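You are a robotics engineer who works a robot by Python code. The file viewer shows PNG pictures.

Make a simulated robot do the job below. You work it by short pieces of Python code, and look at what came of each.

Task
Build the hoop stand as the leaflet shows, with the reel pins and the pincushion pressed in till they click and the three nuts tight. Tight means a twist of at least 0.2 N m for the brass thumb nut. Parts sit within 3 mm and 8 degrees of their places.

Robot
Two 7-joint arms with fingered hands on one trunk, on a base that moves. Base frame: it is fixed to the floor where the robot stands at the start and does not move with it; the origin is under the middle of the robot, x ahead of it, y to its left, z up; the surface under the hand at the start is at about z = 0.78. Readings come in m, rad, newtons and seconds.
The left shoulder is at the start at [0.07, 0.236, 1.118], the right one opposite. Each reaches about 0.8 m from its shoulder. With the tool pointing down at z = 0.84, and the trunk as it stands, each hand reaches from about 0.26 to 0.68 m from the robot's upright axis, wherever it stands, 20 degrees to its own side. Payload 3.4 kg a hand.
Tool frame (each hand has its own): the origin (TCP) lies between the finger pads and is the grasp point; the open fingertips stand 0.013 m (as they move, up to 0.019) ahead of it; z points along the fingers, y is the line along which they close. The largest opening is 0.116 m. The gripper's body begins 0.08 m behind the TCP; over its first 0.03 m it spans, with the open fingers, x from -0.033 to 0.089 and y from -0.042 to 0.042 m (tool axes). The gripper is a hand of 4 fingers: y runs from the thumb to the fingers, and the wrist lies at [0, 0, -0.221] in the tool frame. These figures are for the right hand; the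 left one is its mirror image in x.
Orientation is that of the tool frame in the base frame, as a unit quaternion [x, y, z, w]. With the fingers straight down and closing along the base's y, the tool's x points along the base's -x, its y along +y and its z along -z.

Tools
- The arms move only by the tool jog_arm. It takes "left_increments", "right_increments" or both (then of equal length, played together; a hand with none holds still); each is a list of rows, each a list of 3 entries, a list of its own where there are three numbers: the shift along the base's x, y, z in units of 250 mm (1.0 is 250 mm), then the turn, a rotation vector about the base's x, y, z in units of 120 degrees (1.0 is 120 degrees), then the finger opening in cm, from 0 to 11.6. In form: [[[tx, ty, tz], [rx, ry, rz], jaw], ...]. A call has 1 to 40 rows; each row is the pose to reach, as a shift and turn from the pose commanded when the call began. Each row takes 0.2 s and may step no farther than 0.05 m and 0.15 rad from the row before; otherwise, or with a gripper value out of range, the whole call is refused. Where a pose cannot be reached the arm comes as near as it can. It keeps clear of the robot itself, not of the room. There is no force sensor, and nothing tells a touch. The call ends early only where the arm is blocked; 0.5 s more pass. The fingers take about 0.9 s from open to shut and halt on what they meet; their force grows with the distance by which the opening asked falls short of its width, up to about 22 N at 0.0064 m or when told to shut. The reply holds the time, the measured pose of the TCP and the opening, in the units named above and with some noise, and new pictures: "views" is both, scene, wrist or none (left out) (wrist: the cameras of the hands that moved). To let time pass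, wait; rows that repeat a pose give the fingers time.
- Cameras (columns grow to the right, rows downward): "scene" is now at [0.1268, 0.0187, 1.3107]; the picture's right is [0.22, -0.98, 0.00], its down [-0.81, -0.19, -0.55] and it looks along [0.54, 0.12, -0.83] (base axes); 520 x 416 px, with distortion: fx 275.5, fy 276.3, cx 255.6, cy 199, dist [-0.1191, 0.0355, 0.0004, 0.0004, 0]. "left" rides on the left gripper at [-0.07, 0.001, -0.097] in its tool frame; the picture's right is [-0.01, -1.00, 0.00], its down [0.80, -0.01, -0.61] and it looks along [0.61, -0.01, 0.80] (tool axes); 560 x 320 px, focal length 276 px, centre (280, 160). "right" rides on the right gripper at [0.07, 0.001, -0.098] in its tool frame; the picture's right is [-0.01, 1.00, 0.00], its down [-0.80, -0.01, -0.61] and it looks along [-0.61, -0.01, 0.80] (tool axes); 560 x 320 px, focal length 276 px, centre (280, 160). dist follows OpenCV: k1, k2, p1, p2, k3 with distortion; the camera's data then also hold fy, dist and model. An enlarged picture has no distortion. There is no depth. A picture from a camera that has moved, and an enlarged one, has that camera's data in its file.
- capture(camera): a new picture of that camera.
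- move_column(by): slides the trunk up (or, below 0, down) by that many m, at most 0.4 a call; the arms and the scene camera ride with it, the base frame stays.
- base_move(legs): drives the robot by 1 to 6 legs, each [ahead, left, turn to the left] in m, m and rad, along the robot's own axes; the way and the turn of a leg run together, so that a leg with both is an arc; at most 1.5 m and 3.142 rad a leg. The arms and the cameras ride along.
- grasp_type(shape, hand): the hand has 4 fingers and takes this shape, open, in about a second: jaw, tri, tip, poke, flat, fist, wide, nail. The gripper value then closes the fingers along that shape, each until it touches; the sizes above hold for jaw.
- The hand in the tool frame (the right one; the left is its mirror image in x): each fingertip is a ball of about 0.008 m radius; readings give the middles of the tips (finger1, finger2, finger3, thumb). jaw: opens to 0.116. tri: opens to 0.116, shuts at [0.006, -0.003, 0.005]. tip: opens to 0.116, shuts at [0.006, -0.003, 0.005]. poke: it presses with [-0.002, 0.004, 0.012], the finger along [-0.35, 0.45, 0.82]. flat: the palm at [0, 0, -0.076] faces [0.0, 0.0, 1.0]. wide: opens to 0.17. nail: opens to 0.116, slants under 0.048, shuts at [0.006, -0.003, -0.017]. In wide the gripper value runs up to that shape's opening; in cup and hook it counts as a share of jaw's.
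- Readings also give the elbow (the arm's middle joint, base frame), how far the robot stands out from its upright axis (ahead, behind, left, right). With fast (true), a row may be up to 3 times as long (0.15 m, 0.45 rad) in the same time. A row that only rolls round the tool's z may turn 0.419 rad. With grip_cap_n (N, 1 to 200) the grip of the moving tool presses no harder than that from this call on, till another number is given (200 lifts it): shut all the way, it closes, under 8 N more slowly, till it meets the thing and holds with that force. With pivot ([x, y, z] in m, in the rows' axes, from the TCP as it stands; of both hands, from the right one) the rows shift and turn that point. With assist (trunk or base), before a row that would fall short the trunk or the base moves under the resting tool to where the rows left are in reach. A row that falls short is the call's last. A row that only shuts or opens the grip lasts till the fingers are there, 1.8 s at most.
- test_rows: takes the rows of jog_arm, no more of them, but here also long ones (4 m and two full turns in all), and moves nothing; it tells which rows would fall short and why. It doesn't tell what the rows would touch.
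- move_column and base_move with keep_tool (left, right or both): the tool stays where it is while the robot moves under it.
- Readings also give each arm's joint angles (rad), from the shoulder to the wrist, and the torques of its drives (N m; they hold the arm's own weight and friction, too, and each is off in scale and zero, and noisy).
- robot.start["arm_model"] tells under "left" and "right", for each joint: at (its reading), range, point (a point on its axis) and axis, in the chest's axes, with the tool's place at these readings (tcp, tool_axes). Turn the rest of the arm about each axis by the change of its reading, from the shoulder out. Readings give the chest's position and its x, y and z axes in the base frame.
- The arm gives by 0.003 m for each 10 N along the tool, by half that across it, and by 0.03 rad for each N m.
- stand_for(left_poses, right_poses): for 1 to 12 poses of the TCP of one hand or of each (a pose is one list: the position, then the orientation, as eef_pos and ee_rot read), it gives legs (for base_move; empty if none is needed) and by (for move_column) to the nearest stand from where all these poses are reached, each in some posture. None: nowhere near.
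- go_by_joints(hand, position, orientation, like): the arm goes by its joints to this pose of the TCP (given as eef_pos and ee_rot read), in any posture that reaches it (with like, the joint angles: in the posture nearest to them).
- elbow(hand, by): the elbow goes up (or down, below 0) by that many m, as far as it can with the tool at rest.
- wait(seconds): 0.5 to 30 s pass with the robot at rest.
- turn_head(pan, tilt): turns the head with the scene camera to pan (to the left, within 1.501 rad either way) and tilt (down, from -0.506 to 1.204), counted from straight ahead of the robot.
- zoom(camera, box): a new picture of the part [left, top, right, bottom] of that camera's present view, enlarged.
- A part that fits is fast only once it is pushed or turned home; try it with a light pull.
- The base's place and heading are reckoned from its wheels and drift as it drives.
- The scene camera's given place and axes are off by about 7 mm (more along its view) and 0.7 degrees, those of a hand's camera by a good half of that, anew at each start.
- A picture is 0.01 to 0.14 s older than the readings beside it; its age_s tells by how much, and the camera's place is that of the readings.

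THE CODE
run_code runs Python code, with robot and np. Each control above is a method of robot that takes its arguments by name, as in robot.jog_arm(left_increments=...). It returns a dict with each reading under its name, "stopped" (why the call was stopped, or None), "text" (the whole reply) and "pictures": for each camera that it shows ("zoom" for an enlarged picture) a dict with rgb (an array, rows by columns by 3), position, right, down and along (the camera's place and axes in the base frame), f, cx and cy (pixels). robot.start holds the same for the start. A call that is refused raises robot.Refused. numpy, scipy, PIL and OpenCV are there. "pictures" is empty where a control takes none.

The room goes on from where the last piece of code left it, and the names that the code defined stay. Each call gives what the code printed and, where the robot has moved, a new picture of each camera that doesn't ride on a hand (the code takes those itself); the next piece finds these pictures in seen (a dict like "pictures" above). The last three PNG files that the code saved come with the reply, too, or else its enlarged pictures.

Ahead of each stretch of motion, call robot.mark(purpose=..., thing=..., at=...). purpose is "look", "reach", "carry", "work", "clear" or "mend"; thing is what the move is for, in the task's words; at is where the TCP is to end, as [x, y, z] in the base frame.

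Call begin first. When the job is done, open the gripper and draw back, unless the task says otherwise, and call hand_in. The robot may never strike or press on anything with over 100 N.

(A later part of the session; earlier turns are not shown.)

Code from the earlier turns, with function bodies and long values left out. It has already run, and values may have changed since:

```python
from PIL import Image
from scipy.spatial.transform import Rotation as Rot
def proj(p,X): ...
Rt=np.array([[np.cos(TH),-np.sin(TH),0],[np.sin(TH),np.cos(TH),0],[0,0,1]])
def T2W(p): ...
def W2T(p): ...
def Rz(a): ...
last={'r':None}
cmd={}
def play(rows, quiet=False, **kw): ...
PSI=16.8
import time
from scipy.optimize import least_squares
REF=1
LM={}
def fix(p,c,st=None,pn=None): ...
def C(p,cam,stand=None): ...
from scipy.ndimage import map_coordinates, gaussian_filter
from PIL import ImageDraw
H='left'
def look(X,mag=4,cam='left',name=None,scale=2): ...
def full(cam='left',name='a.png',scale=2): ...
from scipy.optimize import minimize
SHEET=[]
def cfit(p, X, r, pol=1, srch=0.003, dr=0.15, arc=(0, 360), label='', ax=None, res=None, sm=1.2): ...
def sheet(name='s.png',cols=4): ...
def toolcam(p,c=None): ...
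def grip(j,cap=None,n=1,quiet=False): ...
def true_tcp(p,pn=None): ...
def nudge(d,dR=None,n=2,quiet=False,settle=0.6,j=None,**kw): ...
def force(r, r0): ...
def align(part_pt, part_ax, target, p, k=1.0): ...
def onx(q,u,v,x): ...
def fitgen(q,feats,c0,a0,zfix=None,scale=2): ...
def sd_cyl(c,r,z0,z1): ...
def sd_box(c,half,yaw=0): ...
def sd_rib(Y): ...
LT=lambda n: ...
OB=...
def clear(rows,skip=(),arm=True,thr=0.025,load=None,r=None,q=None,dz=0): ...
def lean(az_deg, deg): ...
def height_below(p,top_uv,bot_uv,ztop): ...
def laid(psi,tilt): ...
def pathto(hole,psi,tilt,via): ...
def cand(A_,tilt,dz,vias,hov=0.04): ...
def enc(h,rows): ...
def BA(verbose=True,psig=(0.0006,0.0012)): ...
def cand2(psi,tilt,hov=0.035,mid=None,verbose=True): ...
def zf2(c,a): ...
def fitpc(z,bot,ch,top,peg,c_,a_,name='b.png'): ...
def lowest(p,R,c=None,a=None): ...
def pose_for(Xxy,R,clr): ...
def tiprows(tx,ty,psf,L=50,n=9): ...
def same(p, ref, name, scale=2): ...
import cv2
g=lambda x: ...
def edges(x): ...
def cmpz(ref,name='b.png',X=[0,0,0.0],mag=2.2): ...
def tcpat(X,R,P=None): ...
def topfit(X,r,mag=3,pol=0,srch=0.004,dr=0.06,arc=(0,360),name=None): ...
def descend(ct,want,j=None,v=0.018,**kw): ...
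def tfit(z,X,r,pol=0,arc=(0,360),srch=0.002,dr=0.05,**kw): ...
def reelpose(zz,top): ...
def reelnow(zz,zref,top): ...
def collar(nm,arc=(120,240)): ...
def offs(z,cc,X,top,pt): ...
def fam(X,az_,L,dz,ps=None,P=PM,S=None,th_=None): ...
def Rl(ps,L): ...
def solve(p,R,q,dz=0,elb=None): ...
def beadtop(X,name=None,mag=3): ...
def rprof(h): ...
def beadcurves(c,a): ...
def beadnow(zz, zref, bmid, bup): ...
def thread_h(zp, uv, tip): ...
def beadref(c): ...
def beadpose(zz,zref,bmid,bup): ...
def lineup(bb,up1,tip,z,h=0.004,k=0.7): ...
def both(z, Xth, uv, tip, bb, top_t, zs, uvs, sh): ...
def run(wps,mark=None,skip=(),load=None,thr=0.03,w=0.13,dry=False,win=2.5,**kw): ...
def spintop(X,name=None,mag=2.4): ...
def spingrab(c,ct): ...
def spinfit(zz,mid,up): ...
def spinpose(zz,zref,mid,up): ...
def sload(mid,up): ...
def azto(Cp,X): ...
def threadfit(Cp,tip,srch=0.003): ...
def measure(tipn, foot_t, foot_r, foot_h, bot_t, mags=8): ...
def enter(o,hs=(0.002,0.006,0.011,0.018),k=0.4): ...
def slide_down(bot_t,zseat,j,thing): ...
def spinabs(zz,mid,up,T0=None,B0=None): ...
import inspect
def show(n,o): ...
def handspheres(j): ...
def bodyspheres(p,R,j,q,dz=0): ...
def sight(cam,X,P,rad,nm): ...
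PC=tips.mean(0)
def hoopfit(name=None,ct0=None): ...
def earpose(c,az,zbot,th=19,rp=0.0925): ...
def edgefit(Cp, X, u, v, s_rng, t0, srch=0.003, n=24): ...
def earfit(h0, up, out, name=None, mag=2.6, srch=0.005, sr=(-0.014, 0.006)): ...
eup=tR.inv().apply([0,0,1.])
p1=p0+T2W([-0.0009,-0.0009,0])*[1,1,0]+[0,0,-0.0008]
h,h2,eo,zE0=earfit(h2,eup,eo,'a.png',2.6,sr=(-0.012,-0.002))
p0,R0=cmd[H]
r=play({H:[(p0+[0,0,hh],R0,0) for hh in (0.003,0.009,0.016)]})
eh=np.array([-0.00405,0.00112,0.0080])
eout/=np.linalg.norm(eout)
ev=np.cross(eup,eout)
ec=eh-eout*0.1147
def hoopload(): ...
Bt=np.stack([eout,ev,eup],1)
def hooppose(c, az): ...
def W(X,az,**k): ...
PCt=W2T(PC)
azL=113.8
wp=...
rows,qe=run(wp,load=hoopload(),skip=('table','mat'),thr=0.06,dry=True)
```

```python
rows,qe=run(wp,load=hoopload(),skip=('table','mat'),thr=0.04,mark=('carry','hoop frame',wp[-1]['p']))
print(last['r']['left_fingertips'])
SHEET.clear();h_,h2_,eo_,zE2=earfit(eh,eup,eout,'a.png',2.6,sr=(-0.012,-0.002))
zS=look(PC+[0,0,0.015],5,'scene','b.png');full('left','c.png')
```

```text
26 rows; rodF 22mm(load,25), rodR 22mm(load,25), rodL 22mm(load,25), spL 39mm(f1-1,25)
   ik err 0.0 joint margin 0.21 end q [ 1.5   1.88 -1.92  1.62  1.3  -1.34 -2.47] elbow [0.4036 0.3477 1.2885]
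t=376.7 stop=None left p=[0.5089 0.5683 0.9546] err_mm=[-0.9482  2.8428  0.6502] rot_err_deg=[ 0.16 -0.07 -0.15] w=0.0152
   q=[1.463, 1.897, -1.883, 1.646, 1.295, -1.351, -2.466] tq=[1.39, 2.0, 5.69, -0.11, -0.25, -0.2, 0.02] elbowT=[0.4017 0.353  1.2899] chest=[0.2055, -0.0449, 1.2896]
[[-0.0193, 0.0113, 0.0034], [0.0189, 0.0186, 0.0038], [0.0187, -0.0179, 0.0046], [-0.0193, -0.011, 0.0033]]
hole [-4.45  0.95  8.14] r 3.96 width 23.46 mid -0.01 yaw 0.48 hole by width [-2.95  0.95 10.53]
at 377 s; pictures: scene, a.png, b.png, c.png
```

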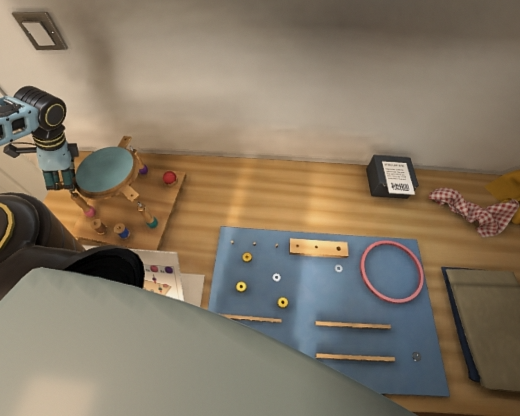

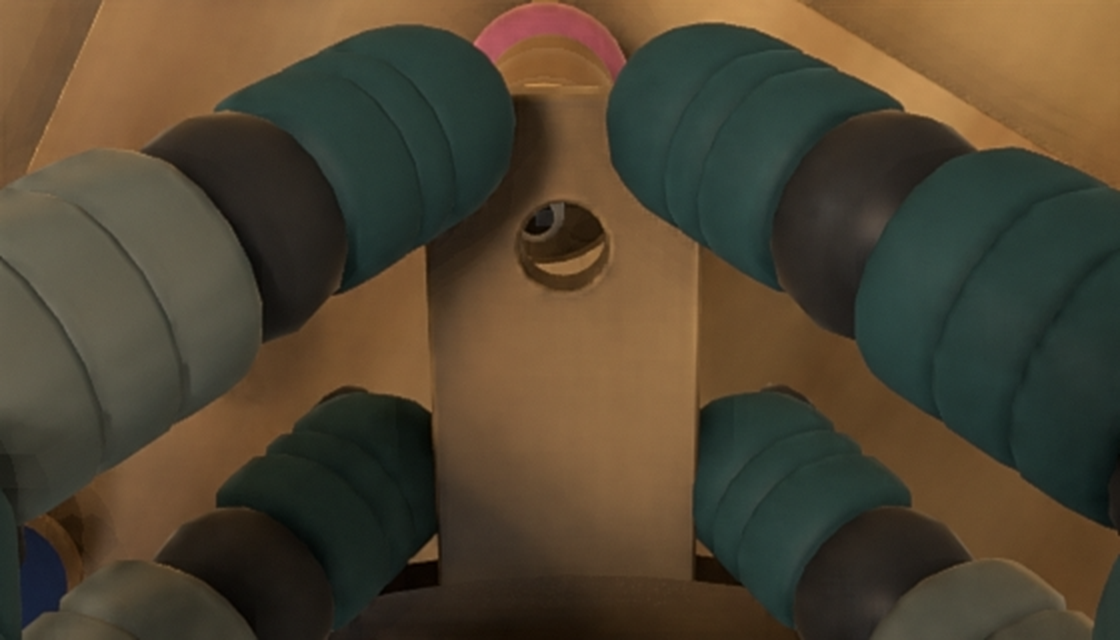

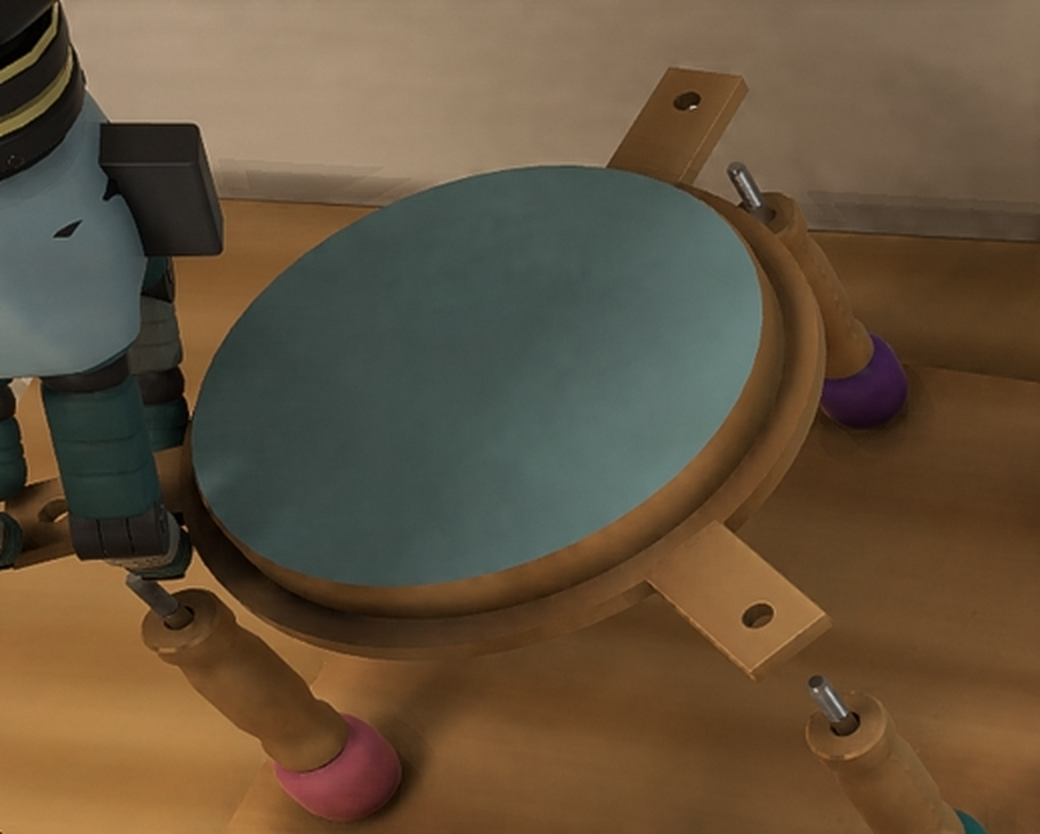

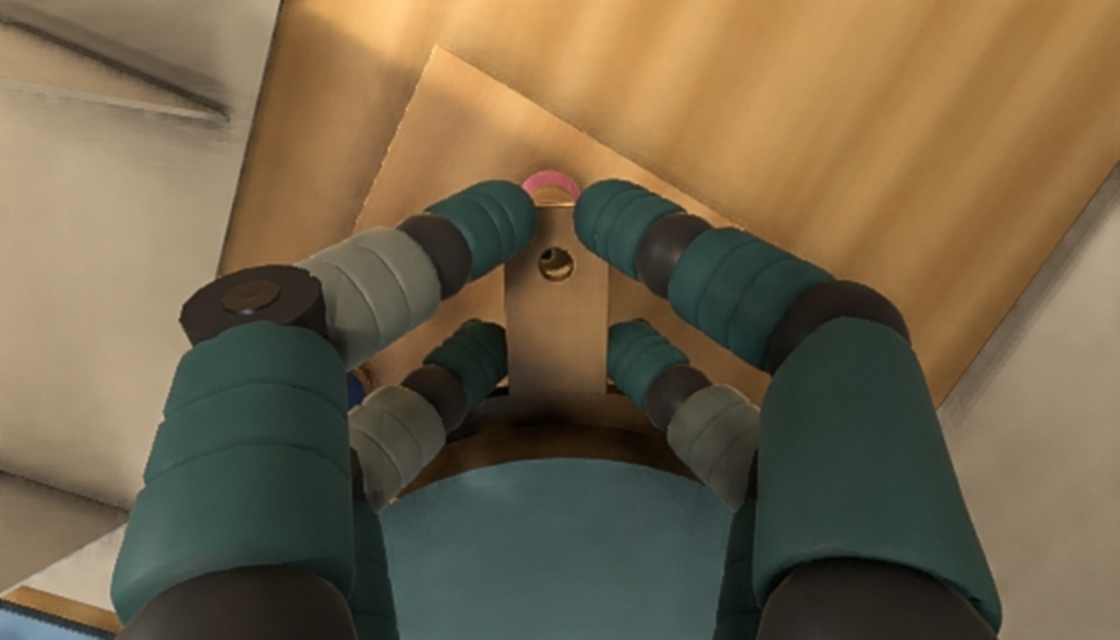

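```python
def crops(items,name,half=22,k=8):
    # items: (corrected picture, 3D point, label); enlarged crops with the point marked
    im=Image.new('RGB',(len(items)*2*half*k,2*half*k));org=[]
    for i,(Cp,X,lab) in enumerate(items):
        u,v=proj(Cp,X);u0,v0=int(round(u))-half,int(round(v))-half
        t=Image.fromarray(Cp['rgb']).crop((u0,v0,u0+2*half,v0+2*half)).resize((2*half*k,)*2,Image.BICUBIC);d=ImageDraw.Draw(t)
        x,y=(u-u0+.5)*k,(v-v0+.5)*k;d.line([x-4,y,x+4,y],fill='red');d.line([x,y-4,x,y+4],fill='red');d.text((3,3),lab,fill='yellow');im.paste(t,(i*2*half*k,0));org.append((u0,v0))
    im.save(name);return org
zS=look(PC+[0,0,0.015],6,'scene','b.png');Cs=C(zS,'scene',REF)
zh=look(LM['tipL'],6,'left');Ch_=C(zh,'left',REF)
org=crops([(Cs,LM['tipF'],'F'),(Cs,LM['tipR'],'R'),(Cs,LM['tipL'],'L')],'a.png',22,10)
org2=crops([(Ch_,LM['tipL'],'L')],'c.png',80,5)
tp,tR=true_tcp(zh);print(W2T(tp+tR.apply(eh)),W2T(LM['tipL']))
```

```text
[0.6476 0.4028 0.9479] [0.6478 0.3996 0.9187]
at 377 s; pictures: b.png, a.png, c.png
```

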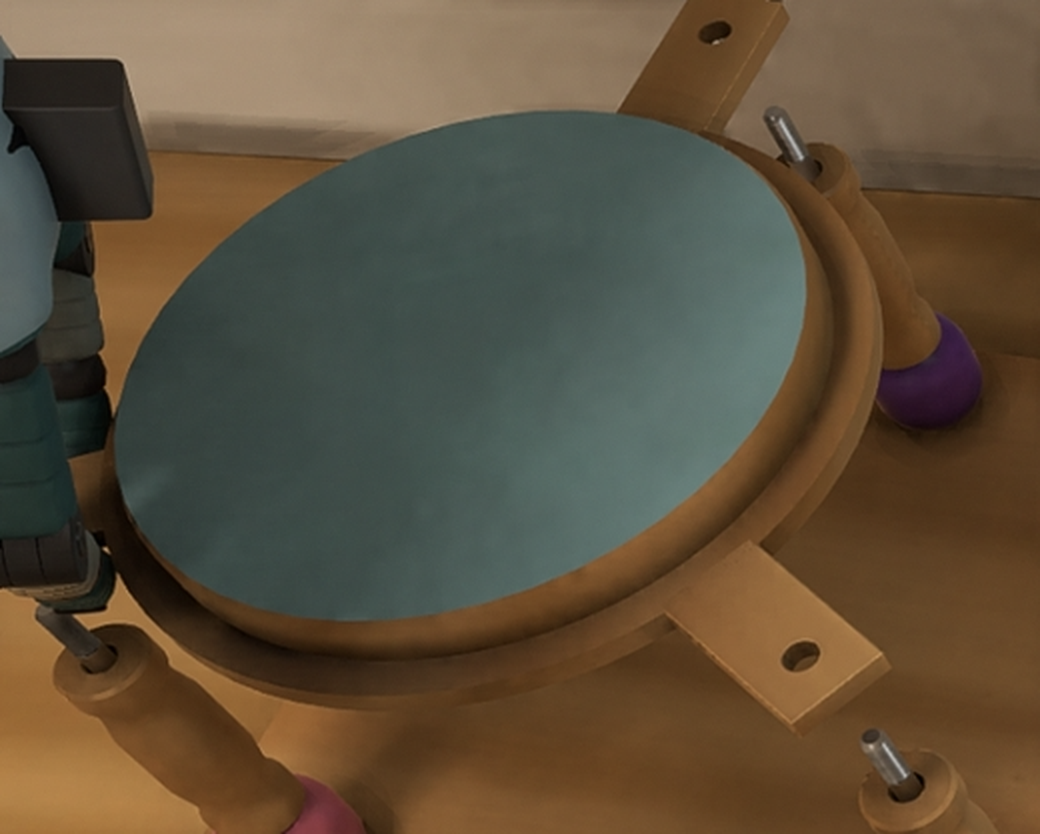

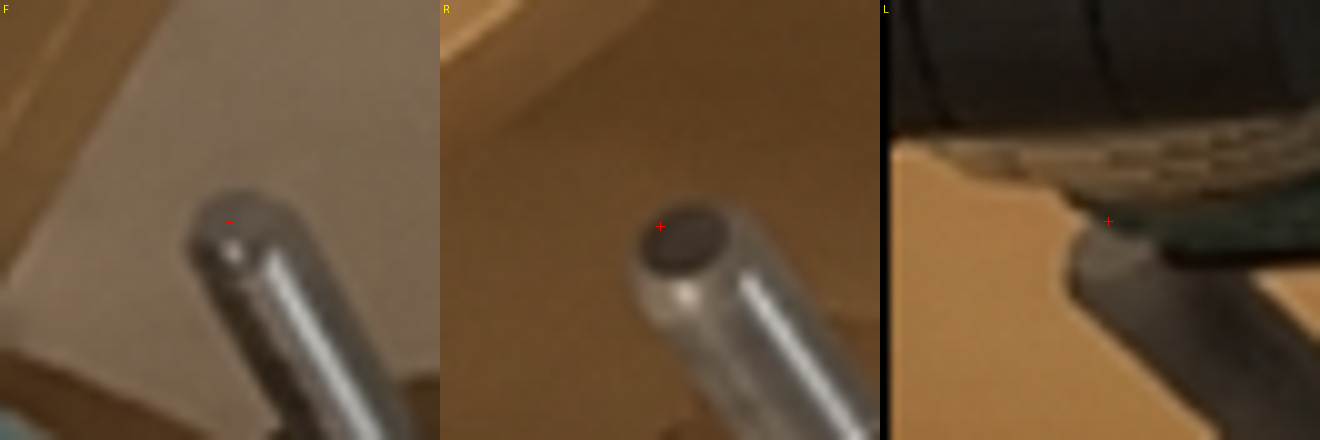

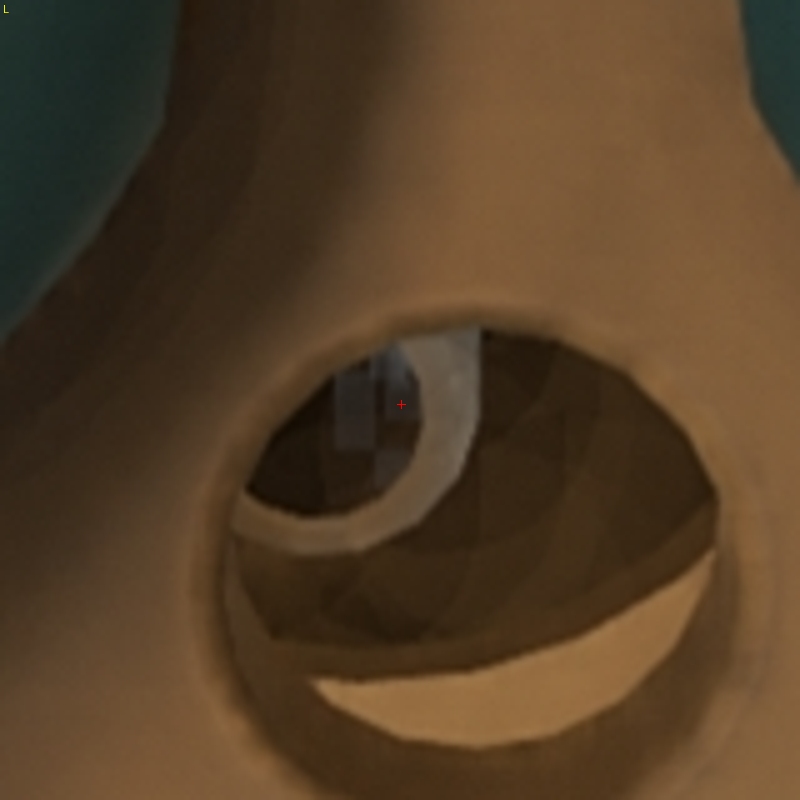

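```python
def cpx(org,i,x,y,k): return np.array([org[i][0]+x/k-.5,org[i][1]+y/k-.5])
tipS={'F':cpx(org,0,243,224,10),'R':cpx(org,1,243,241,10),'L':cpx(org,2,238,246,10)}
SHEET.clear()
def clothpts(Cp,c,B,angs,srch=0.004):
    # c centre of cloth top; B columns out,v,up
    out=[];t=np.arange(-srch,srch,0.00005)+0.07385;f=Cp['rgb'].astype(float);g0=(f[...,1]+f[...,2]-2*f[...,0])/(f.sum(-1)+30)
    for a in np.radians(angs):
        u=np.cos(a)*B[:,0]+np.sin(a)*B[:,1];uv=proj(Cp,c+t[:,None]*u)
        if uv.min()<2 or uv[:,0].max()>f.shape[1]-3 or uv[:,1].max()>f.shape[0]-3: continue
        s=np.stack([map_coordinates(f[...,k],[uv[:,1],uv[:,0]],order=1) for k in range(3)],-1)
        g=-gaussian_filter(s[:,1]+s[:,2]-2*s[:,0],5,order=1);out.append(uv[g.argmax()])
    return np.array(out)
def backp(Cp,uv,c,n):
    d=(uv[...,0:1]-Cp['cx'])/Cp['f']*Cp['right']+(uv[...,1:2]-Cp['cy'])/Cp['f']*Cp['down']+Cp['along'];return Cp['position']+d*(((c-Cp['position'])@n)/(d@n))[...,None]
EAR={'L':0,'R':120,'F':240}
def holeof(c,B,k): a=np.radians(EAR[k]);return c+0.1147*(np.cos(a)*B[:,0]+np.sin(a)*B[:,1])
def hoopsolve(zS,zh,tipS,tipH,x0=None,srch=0.005):
    Cs=C(zS,'scene',REF);Ct=toolcam(zh);tp,tR=true_tcp(zh);Rm=tR.as_matrix()
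    hLt,_,_=cfit(Ct,eh,0.0039,1,srch=0.001,dr=0.03,ax=-eup,label='L');hLpx=proj(Ct,hLt)
    def state(x):
        dR=Rot.from_rotvec(x[3:6]).as_matrix();B_t=dR@Bt;h_t=eh+x[:3];c_t=h_t-B_t[:,0]*0.1147
        Rw=Rot.from_rotvec(x[9:12]).as_matrix()@Rm;pw=tp+x[6:9]
        S=fix(Cs,np.zeros(6),None,x[12:18]);tw={k:Rz(x[20])@(LM['tip'+k]-PC)+PC+[x[18],x[19],0] for k in 'FLR'}
        return h_t,c_t,B_t,pw,Rw,pw+Rw@c_t,Rw@B_t,S,tw
    x=np.zeros(23) if x0 is None else np.r_[x0[:6],np.zeros(6),x0[12:]]
    sig=np.r_[[.0007]*3,[.02]*3,[.0007]*3,[.0015]*3,[.0007]*3,[.001]*3,.001,.001,.005,.0001,.0004]
    for it in range(2):
        h_t,c_t,B_t,pw,Rw,c,B,S,tw=state(x)
        hs={k:proj(S,cfit(S,holeof(c,B,k),0.0038,1,srch=srch if it==0 else 0.001,dr=0,ax=B[:,2],label=k)[0]) for k in 'FR'}
        cl=clothpts(S,c+B[:,2]*0.0128,B,np.arange(25,336,5),0.005 if it==0 else 0.0015)
        def res(x):
            h_t,c_t,B_t,pw,Rw,c,B,S,tw=state(x);o=[x/sig,(proj(Ct,h_t)-hLpx)/1.0]
            o+=[(proj(S,tw[k])-tipS[k])/(0.4 if k!='L' else 0.8) for k in tipS]+[(proj(S,holeof(c,B,k))-hs[k])/0.3 for k in hs]
            if tipH is not None: o.append((proj(Ct,Rw.T@(tw['L']-pw))-tipH)/1.5)
            cc=c+B[:,2]*(0.0128+x[22]);e=(np.linalg.norm(backp(S,cl,cc,B[:,2])-cc,axis=1)-0.07385-x[21])/0.0004;o.append(e/np.sqrt(1+(e/1.5)**2))
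            return np.concatenate(o)
        s=least_squares(res,x,x_scale=sig);x=s.x
    h_t,c_t,B_t,pw,Rw,c,B,S,tw=state(x)
    print('x/sig',(x/sig).round(1));print('res',s.fun[23:37].round(1),'cloth rms',s.fun[37:].std().round(2))
    for k in 'LRF': print(k,'hole bottom - tip (T, mm)',((holeof(c,B,k)-B[:,2]*0.005-tw[k])@Rt*1000).round(2))
    return x,(pw,Rw,c,B,tw,c_t,B_t)
tl=cfit(Ch_,backp(Ch_,cpx(org2,0,315,408,5),LM['tipL'],np.array([0,0,1.])),0.002,1,srch=0.0005,dr=0.1,arc=(azto(Ch_,LM['tipL'])+90,azto(Ch_,LM['tipL'])+240),label='tip');print(tl[1])
tipH=proj(Ch_,tl[0]);print(tipH,cpx(org2,0,315,408,5))
xh,ST=hoopsolve(zS,zh,tipS,tipH);sheet('s.png')
```

```text
0.001110284551769966
[262.3227 170.9424] [263.5 160.1]
x/sig [ 0.2 -0.4  1.  -0.8 -0.1 -0.1  0.3  0.2 -0.8  0.3  0.5 -0.1  0.2  0.8 -0.9 -0.4  0.3  0.2 -0.7 -1.5  0.1 -1.6  1.5]
res [ 0.3  1.   1.1  0.4  0.4 -0.9  0.6 -1.9 -1.   1.6 -0.9 -1.  -0.6 -1.7] cloth rms 0.22
L hole bottom - tip (T, mm) [ 1.25  4.79 22.94]
R hole bottom - tip (T, mm) [ 1.78  5.03 23.87]
F hole bottom - tip (T, mm) [ 2.02  5.76 20.84]
at 377 s; pictures: s.png
```

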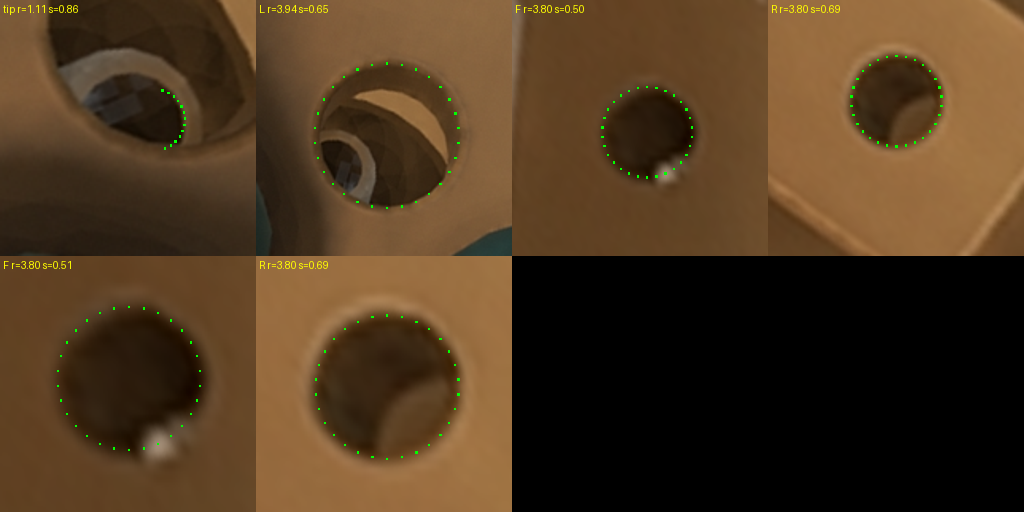

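```python
SHEET.clear();tipH=cpx(org2,0,309,406,5)
xh,ST=hoopsolve(zS,zh,tipS,tipH)
pw,Rw,c,B,tw,c_t,B_t=ST
Cs_=fix(C(zS,'scene',REF),np.zeros(6),None,xh[12:18])
org=crops([(Cs_,holeof(c,B,'F'),'F'),(Cs_,holeof(c,B,'R'),'R')],'a.png',22,10)
print('tilt',np.degrees(np.cross([0,0,1],B[:,2])@Rt))
```

```text
x/sig [-0.3 -0.4  0.4 -0.8 -0.2 -0.1  0.3 -0.1 -0.2 -0.  -0.   0.   0.2  0.8 -0.7  0.1  0.6  0.1 -0.8 -1.   0.3 -2.   1.3]
res [-0.1 -0.  -0.5  1.3 -0.  -0.5  0.4 -0.9 -0.2  0.9 -1.1 -1.   0.2  0.2] cloth rms 0.2
L hole bottom - tip (T, mm) [ 1.3   4.3  23.83]
R hole bottom - tip (T, mm) [ 1.44  4.59 24.59]
F hole bottom - tip (T, mm) [ 1.84  4.96 21.5 ]
tilt [-0.1258  0.9225  0.    ]
at 377 s; pictures: a.png
```

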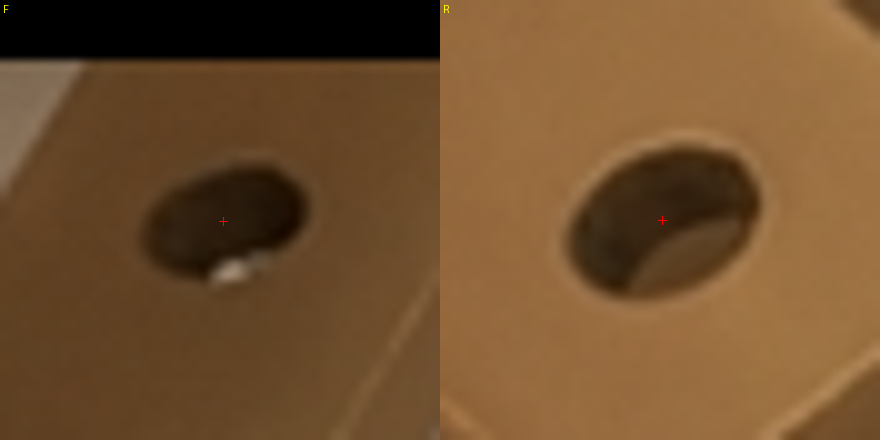

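```python
zS0=zS;Cs0_=Cs_;TW=tw
def hoopmove(ST,h,k=1.0):
    pw,Rw,c,B,tw,c_t,B_t=ST
    A=np.array([holeof(c,B,k_)-B[:,2]*0.005 for k_ in 'LRF']);T_=np.array([tw[k_]+[0,0,h] for k_ in 'LRF'])
    dR,_=Rot.align_vectors(T_-T_.mean(0),A-A.mean(0));d=T_.mean(0)+dR.apply(pw-A.mean(0))-pw
    print('shift T',(d@Rt*1000).round(2),'turn',np.degrees(dR.as_rotvec()@Rt).round(2));return d,dR
d,dR=hoopmove(ST,0.0055);p0,R0=cmd[H];Rn=dR*R0
r=play({H:[(p0+d*[0.7,0.7,0.3],Rn,0),(p0+d*[1,1,0.7],Rn,0),(p0+d,Rn,0)]});time.sleep(0.7)
def regis(zS):
    # picture shift of static things against the stored scene picture
    Cn=fix(C(zS,'scene',REF),np.zeros(6),None,xh[12:18]);sh=[]
    for X in (np.r_[TW['F'][:2],0.818],np.r_[TW['R'][:2],0.890],np.r_[TW['L'][:2],0.825]):
        a,b=proj(Cs0_,X),proj(Cn,X);n=15
        if min(a.min(),b.min())<n+4 or max(a[1],b[1])>416-n-4 or max(a[0],b[0])>520-n-4: continue
        g=lambda p:cv2.GaussianBlur(p['rgb'].astype(np.float32),(0,0),0.8)
        A=cv2.getRectSubPix(g(Cs0_),(2*n+1,)*2,tuple(map(float,a)));A=(A-A.mean((0,1)))/A.std();G_=g(Cn)
        def f(s): Bq=cv2.getRectSubPix(G_,(2*n+1,)*2,(float(b[0]+s[0]),float(b[1]+s[1])));return (((Bq-Bq.mean((0,1)))/Bq.std()-A)**2).mean()
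        o=minimize(f,[0,0],method='Nelder-Mead',options=dict(initial_simplex=[[0,0],[1,0],[0,1]],xatol=0.02));sh.append(np.r_[o.x,o.fun])
    sh=np.array(sh);print('shifts',sh.round(2).tolist());s=np.average(sh[:,:2],0,weights=1/(sh[:,2]+0.01))
    return {k:proj(Cn,TW[k])+s for k in 'FRL'}
zS=look(PC+[0,0,0.003],5.6,'scene','b.png');tipS=regis(zS)
zh=look(LM['tipL'],6,'left');Ch_=C(zh,'left',REF);org2=crops([(Ch_,TW['L'],'L')],'c.png',80,5)
```

```text
shift T [ -1.53  -4.56 -18.29] turn [ 0.12 -0.92 -0.11]
t=377.6 stop=None left p=[0.5078 0.5621 0.936 ] err_mm=[-1.9036  1.447   0.3355] rot_err_deg=[ 0.12  0.12 -0.05] w=0.0152
   q=[1.442, 1.881, -1.927, 1.658, 1.285, -1.285, -2.417] tq=[1.51, 1.91, 5.14, -0.18, -0.22, -0.1, -0.01] elbowT=[0.405  0.3496 1.2854] chest=[0.2057, -0.0448, 1.2896]
shifts [[1.15, -8.58, 0.64]]
at 378 s; pictures: scene, b.png, c.png
```

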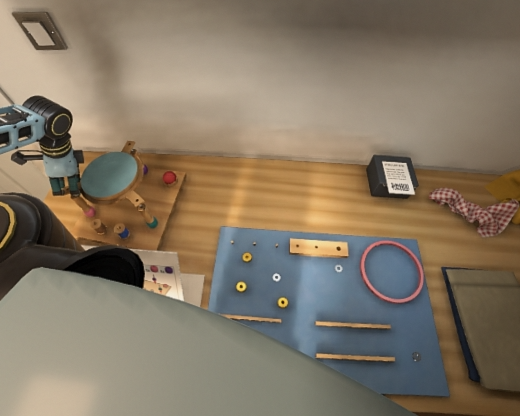

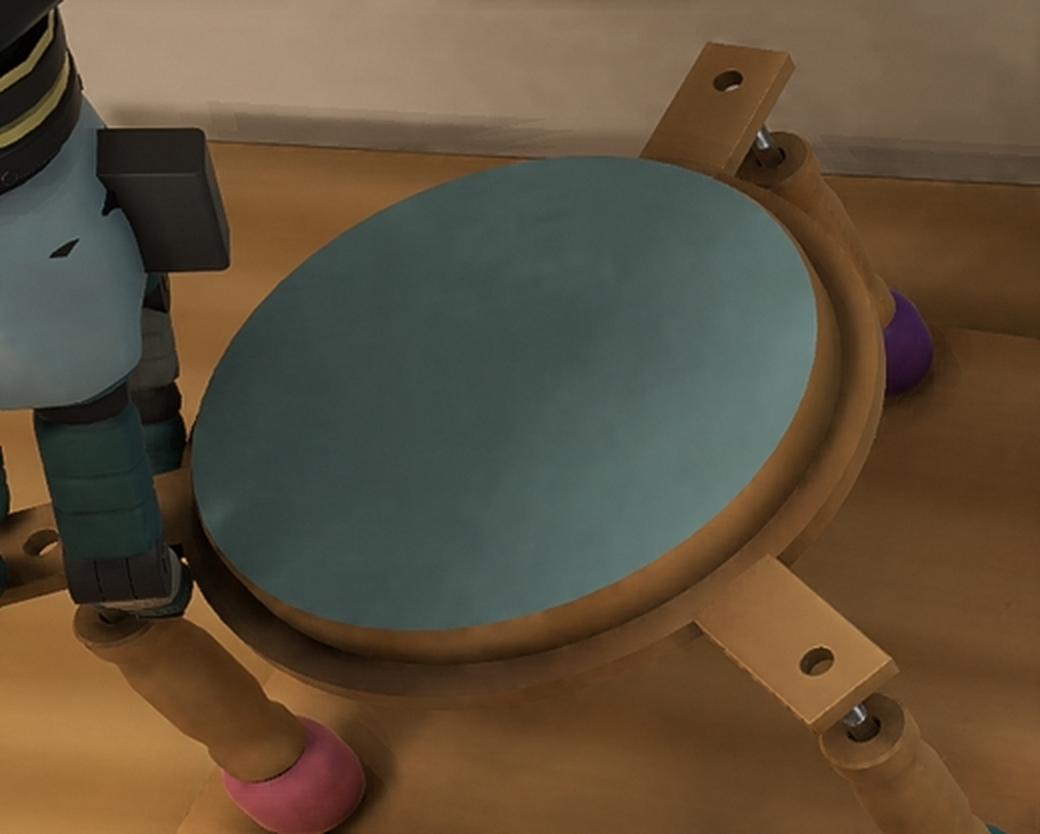

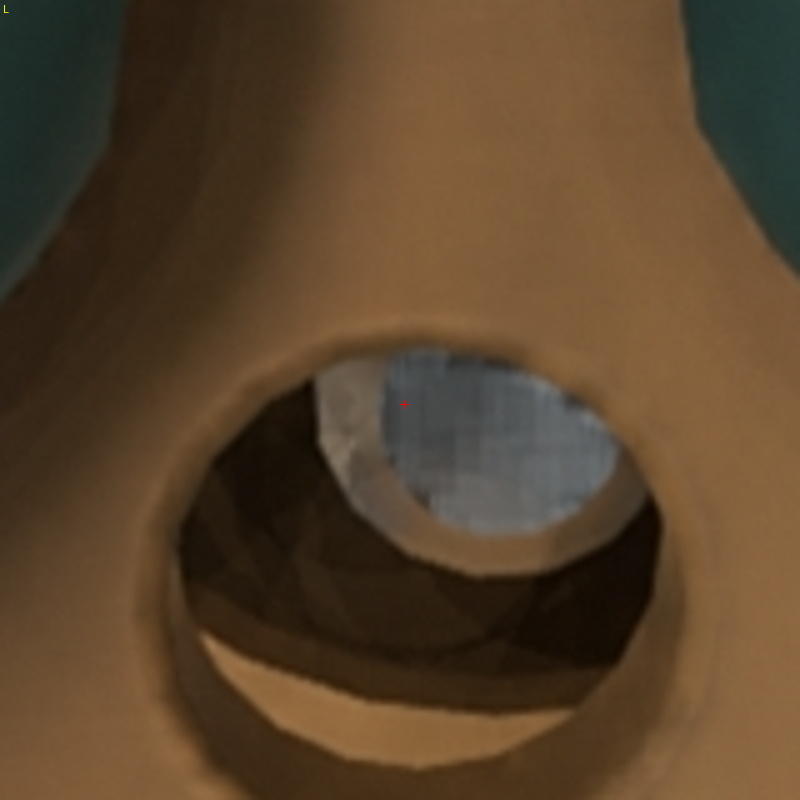

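```python
def regis(zS,which='RF'):
    Cn=fix(C(zS,'scene',REF),np.zeros(6),None,xh0[12:18]);sh=[]
    for k in which:
        X=np.r_[TW[k][:2],0.8987];a=azto(Cn,X);arc=(a-70,a+70) if k=='R' else (a+20,a+130)
        c0=cfit(Cs0_,X,0.0100,0,srch=0.0015,dr=0,arc=arc,label=k+'0')[0];c1=cfit(Cn,c0,0.0100,0,srch=0.001,dr=0,arc=arc,label=k+'1')[0]
        sh.append(proj(Cn,c1)-proj(Cn,c0))
    print('shifts',np.round(sh,2).tolist());s=np.mean(sh,0)
    return {k:proj(Cn,TW[k])+s for k in 'FRL'}
xh0=xh.copy();SHEET.clear();tipS=regis(zS)
src=inspect.getsource(hoopsolve).replace("[.0007]*3,[.02]*3,[.0007]*3,[.0015]*3","[.0007]*3,[.02]*3,[.0012,.0012,.0007],[.002]*3");exec(src)
tipH=cpx(org2,0,508,414,5)
xh,ST=hoopsolve(zS,zh,tipS,tipH,xh0,srch=0.003);sheet('s.png')
```

```text
shifts [[0.01, -0.53], [-0.11, 0.05]]
x/sig [-0.1 -0.5  1.  -0.9 -0.3 -0.1 -0.4 -0.5 -0.8 -0.   0.1  0.1  0.3  0.7 -0.2  0.2  0.1 -0.1 -0.1 -0.6  0.3 -1.8  1.1]
res [-0.1  0.2  0.3  0.5 -0.2 -0.5  0.5 -0.2 -0.   1.  -1.  -1.3 -0.  -0.3] cloth rms 0.24
L hole bottom - tip (T, mm) [-1.21 -1.14  5.72]
R hole bottom - tip (T, mm) [-0.93 -0.87  5.24]
F hole bottom - tip (T, mm) [-0.57 -0.37  4.98]
at 378 s; pictures: s.png
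```

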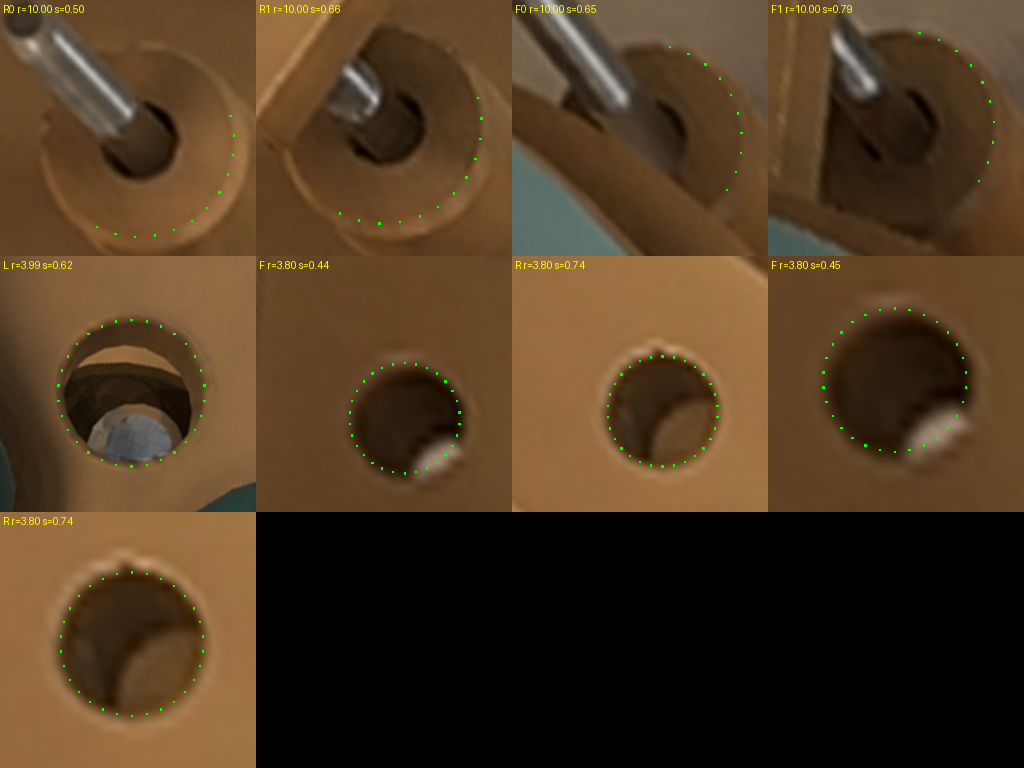

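```python
src=src.replace("0.0038,1,srch=srch if it==0 else 0.001,dr=0,ax=B[:,2],label=k)","0.0038,0,srch=srch if it==0 else 0.001,dr=0,ax=B[:,2],label=k)");exec(src)
r=nudge(T2W([0.0010,0.00095,0])*[1,1,0]+[0,0,-0.0028],n=1,settle=0.7)
SHEET.clear();zS=look(PC+[0,0,0.003],5.6,'scene','b.png');tipS=regis(zS)
zh=look(LM['tipL'],6,'left');Ch_=C(zh,'left',REF);org2=crops([(Ch_,TW['L'],'L')],'c.png',80,5)
```

```text
t=378.1 stop=None left p=[0.5092 0.5624 0.9319] err_mm=[-1.1864  0.5485 -0.9645] rot_err_deg=[ 0.07  0.02 -0.06] w=0.0152
   q=[1.438, 1.871, -1.936, 1.646, 1.288, -1.272, -2.416] tq=[1.44, 1.47, 5.24, -0.58, -0.18, -0.09, 0.01] elbowT=[0.4048 0.3492 1.2847] chest=[0.2057, -0.0448, 1.2896]
   settled [0.5097 0.5639 0.9341] err_mm [-0.71  2.    1.2 ] [0.   0.21 0.04]
shifts [[-0.29, -0.31], [-0.14, 0.11]]
at 378 s; pictures: scene, b.png, c.png
```

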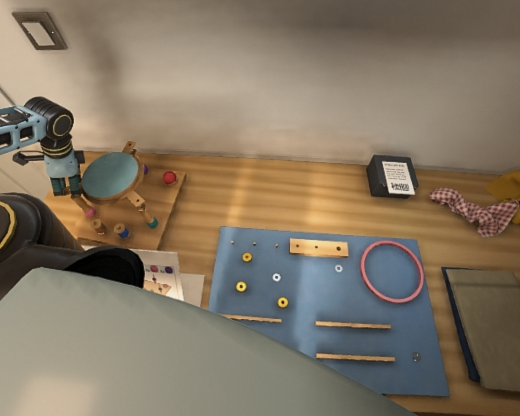

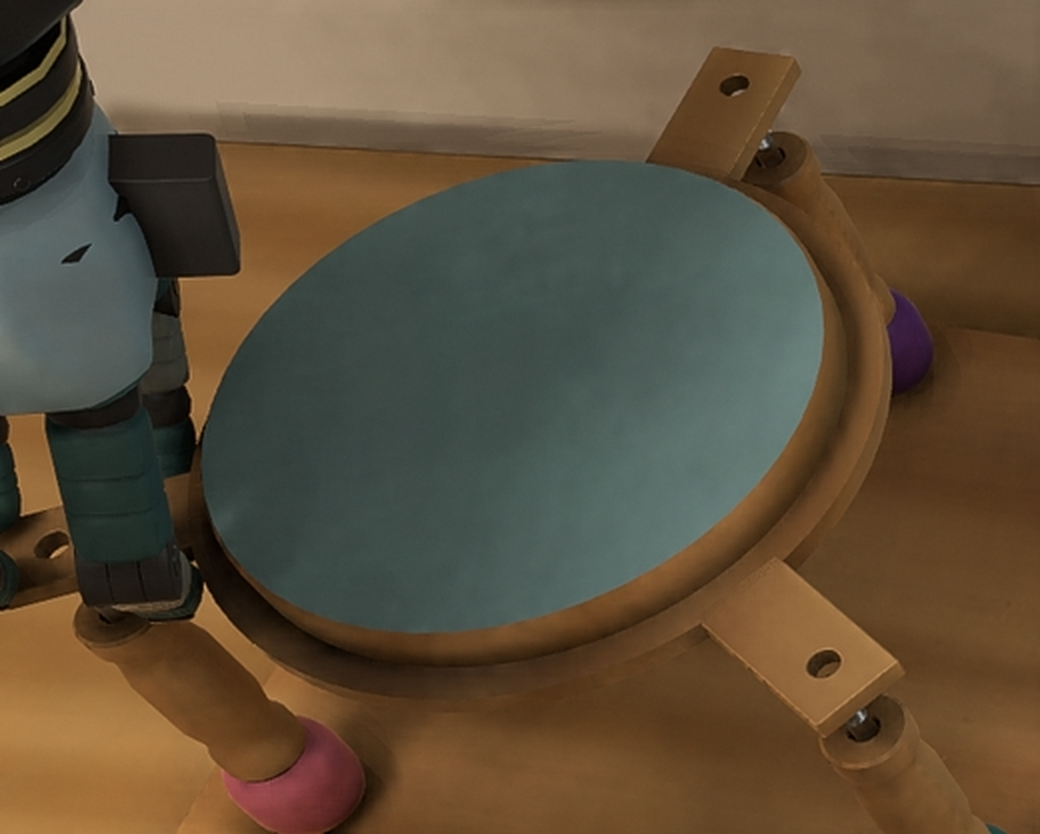

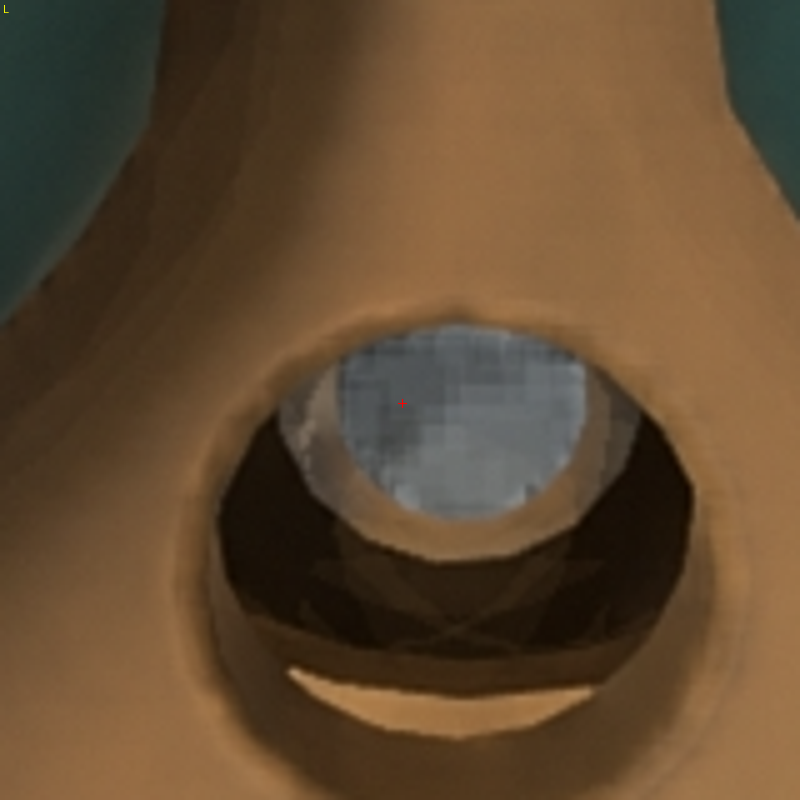

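```python
tipH=cpx(org2,0,463,398,5)
xh,ST=hoopsolve(zS,zh,tipS,tipH,xh,srch=0.002);sheet('s.png')
pw,Rw,c,B,tw,c_t,B_t=ST
offs=np.array([(holeof(c,B,k)-B[:,2]*0.005-tw[k]) for k in 'LRF'])
r_free=last['r']
if np.linalg.norm(offs[:,:2],axis=1).max()<0.001:
    r=enter(offs.mean(0),hs=(0.0025,0.005,0.008),k=0.5);print(r['left_fingertips'],force(r,r_free))
    zS=look(PC+[0,0,0.0],5.6,'scene','b.png');zh=look(LM['tipL'],4,'left','c.png')
```

```text
x/sig [ 0.2 -0.3  1.3 -0.8 -0.3 -0.   0.  -0.3 -1.2 -0.   0.1  0.   0.2  0.6 -0.1  0.2  0.2 -0.  -0.3 -0.6  0.3 -1.5  1.6]
res [-0.1  0.2  0.3  0.6 -0.1 -0.5  0.5 -0.1 -0.3  0.4 -1.  -0.9  0.  -0.3] cloth rms 0.22
L hole bottom - tip (T, mm) [ 0.19 -1.21  2.39]
R hole bottom - tip (T, mm) [ 0.37 -0.93  2.03]
F hole bottom - tip (T, mm) [ 0.77 -0.52  1.57]
at 378 s; pictures: s.png
```

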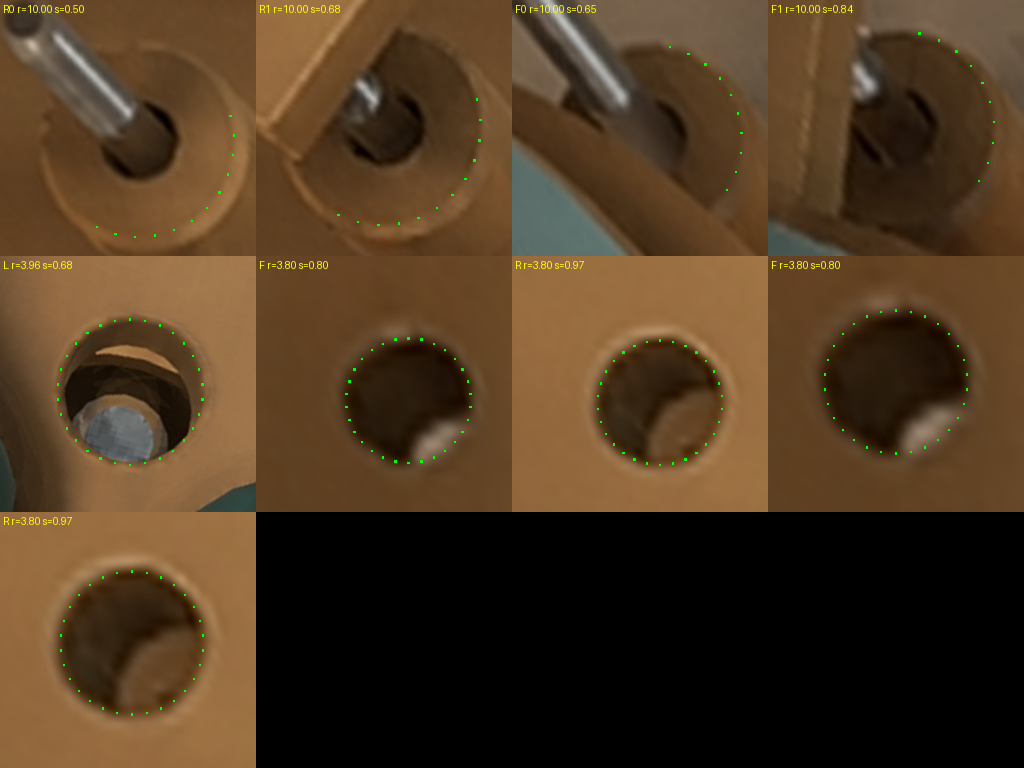

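```python
p0,R0=cmd[H];dl=T2W([-0.0003,0.0010,0])*[1,1,0]
r=play({H:[(p0+dl+[0,0,-hh],R0,0) for hh in (0.0005,0.0025,0.005,0.0075)]});time.sleep(0.5);print(r['left_fingertips'],force(r,r_free))
zS=look(PC+[0,0,0.0],5.6,'scene','b.png');zh=look(LM['tipL'],4,'left','c.png')
```

```text
t=379.4 stop=None left p=[0.5082 0.564  0.925 ] err_mm=[-1.6101  1.2779 -0.3645] rot_err_deg=[0.12 0.1  0.1 ] w=0.0155
   q=[1.429, 1.859, -1.955, 1.628, 1.292, -1.243, -2.416] tq=[1.27, 1.87, 4.99, -0.34, -0.33, -0.2, 0.0] elbowT=[0.4091 0.349  1.2836] chest=[0.2056, -0.045, 1.2896]
[[-0.0193, 0.0113, 0.0034], [0.0189, 0.0177, 0.005], [0.0187, -0.0179, 0.0046], [-0.0193, -0.011, 0.0033]] [ 1.6385  1.3935 -1.8698]
at 379 s; pictures: scene, b.png, c.png
```

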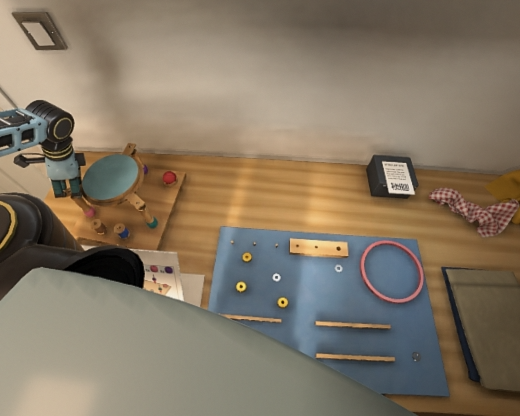

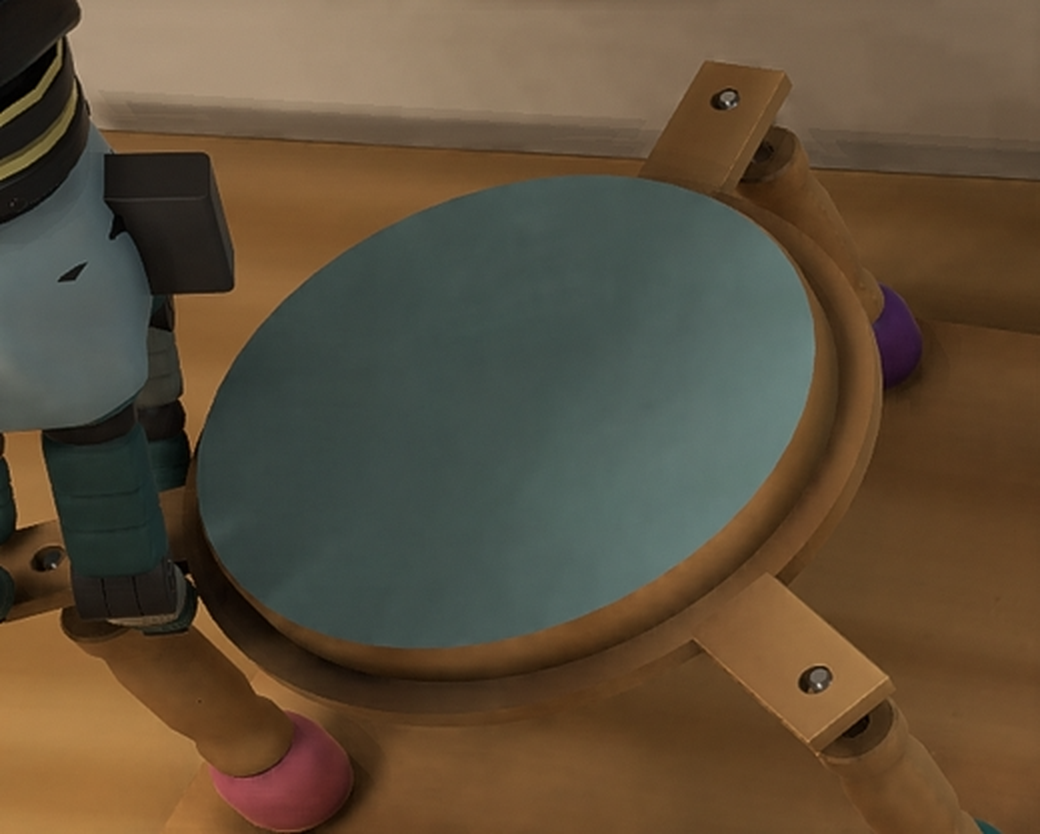

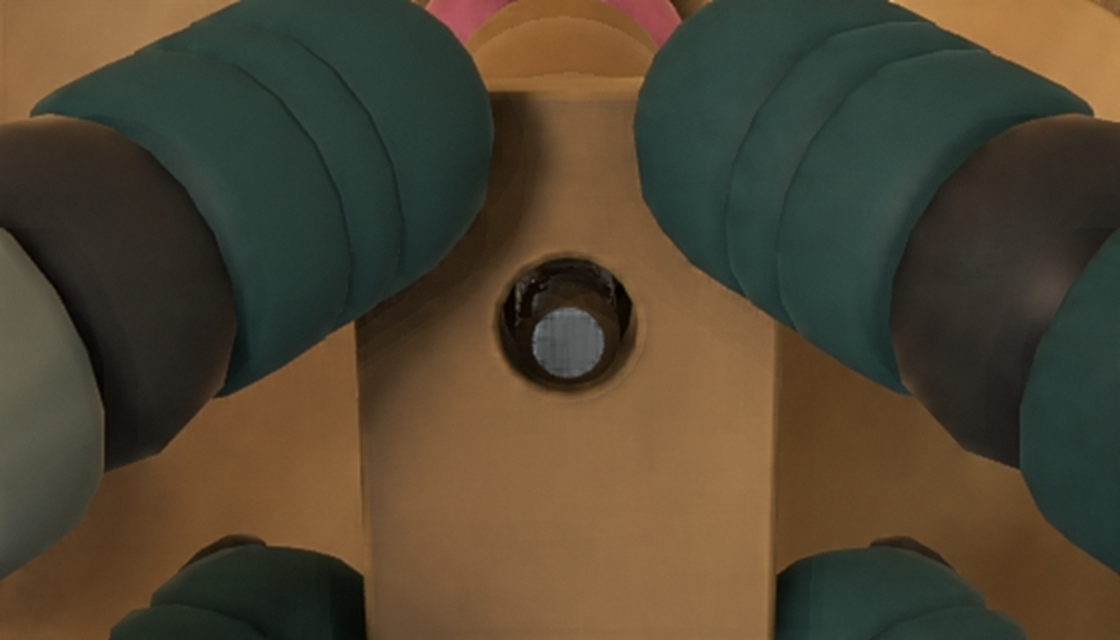

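```python
p0,R0=cmd[H]
r=play({H:[(p0+[0,0,-hh],R0,0) for hh in (0.004,0.0085,0.012,0.0142)]});time.sleep(0.3);print(r['left_fingertips'],force(r,r_free))
robot.mark(purpose='clear',thing='hoop frame',at=[float(x) for x in cmd[H][0]+[0,0,0.06]])
r=grip(3.8);time.sleep(0.4)
zS=look(PC+[0,0,-0.01],5,'scene','b.png');zh=look(LM['tipL']-[0,0,0.015],2.5,'left','c.png')
```

```text
t=380.6 stop=None left p=[0.5095 0.5625 0.9148] err_mm=[-0.3101 -0.2221  3.6355] rot_err_deg=[0.23 0.05 0.08] w=0.0159
   q=[1.417, 1.826, -1.983, 1.599, 1.3, -1.204, -2.403] tq=[1.07, 1.39, 3.57, 0.71, 0.49, 0.38, 0.02] elbowT=[0.4176 0.3449 1.2837] chest=[0.2051, -0.0468, 1.29]
[[-0.0193, 0.0113, 0.0034], [0.0197, 0.017, 0.0052], [0.0193, -0.0182, 0.0041], [-0.0193, -0.011, 0.0033]] [2.318  3.9057 1.3119]
t=381.8 stop=None left p=[0.51   0.5639 0.9107] err_mm=[ 0.1899  1.1779 -0.4645] rot_err_deg=[ 0.01 -0.1  -0.02] w=0.0377
   q=[1.415, 1.82, -1.99, 1.595, 1.306, -1.194, -2.402] tq=[2.31, 2.54, 4.98, -0.51, -0.23, -0.15, 0.0] elbowT=[0.4189 0.3449 1.2823] chest=[0.205, -0.0466, 1.2894]
   tips [[-0.019, 0.0264, 0.0046], [0.0193, 0.0264, 0.0052], [0.0192, -0.0267, 0.005], [-0.017, -0.0257, 0.0042]]
at 382 s; pictures: scene, b.png, c.png
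```

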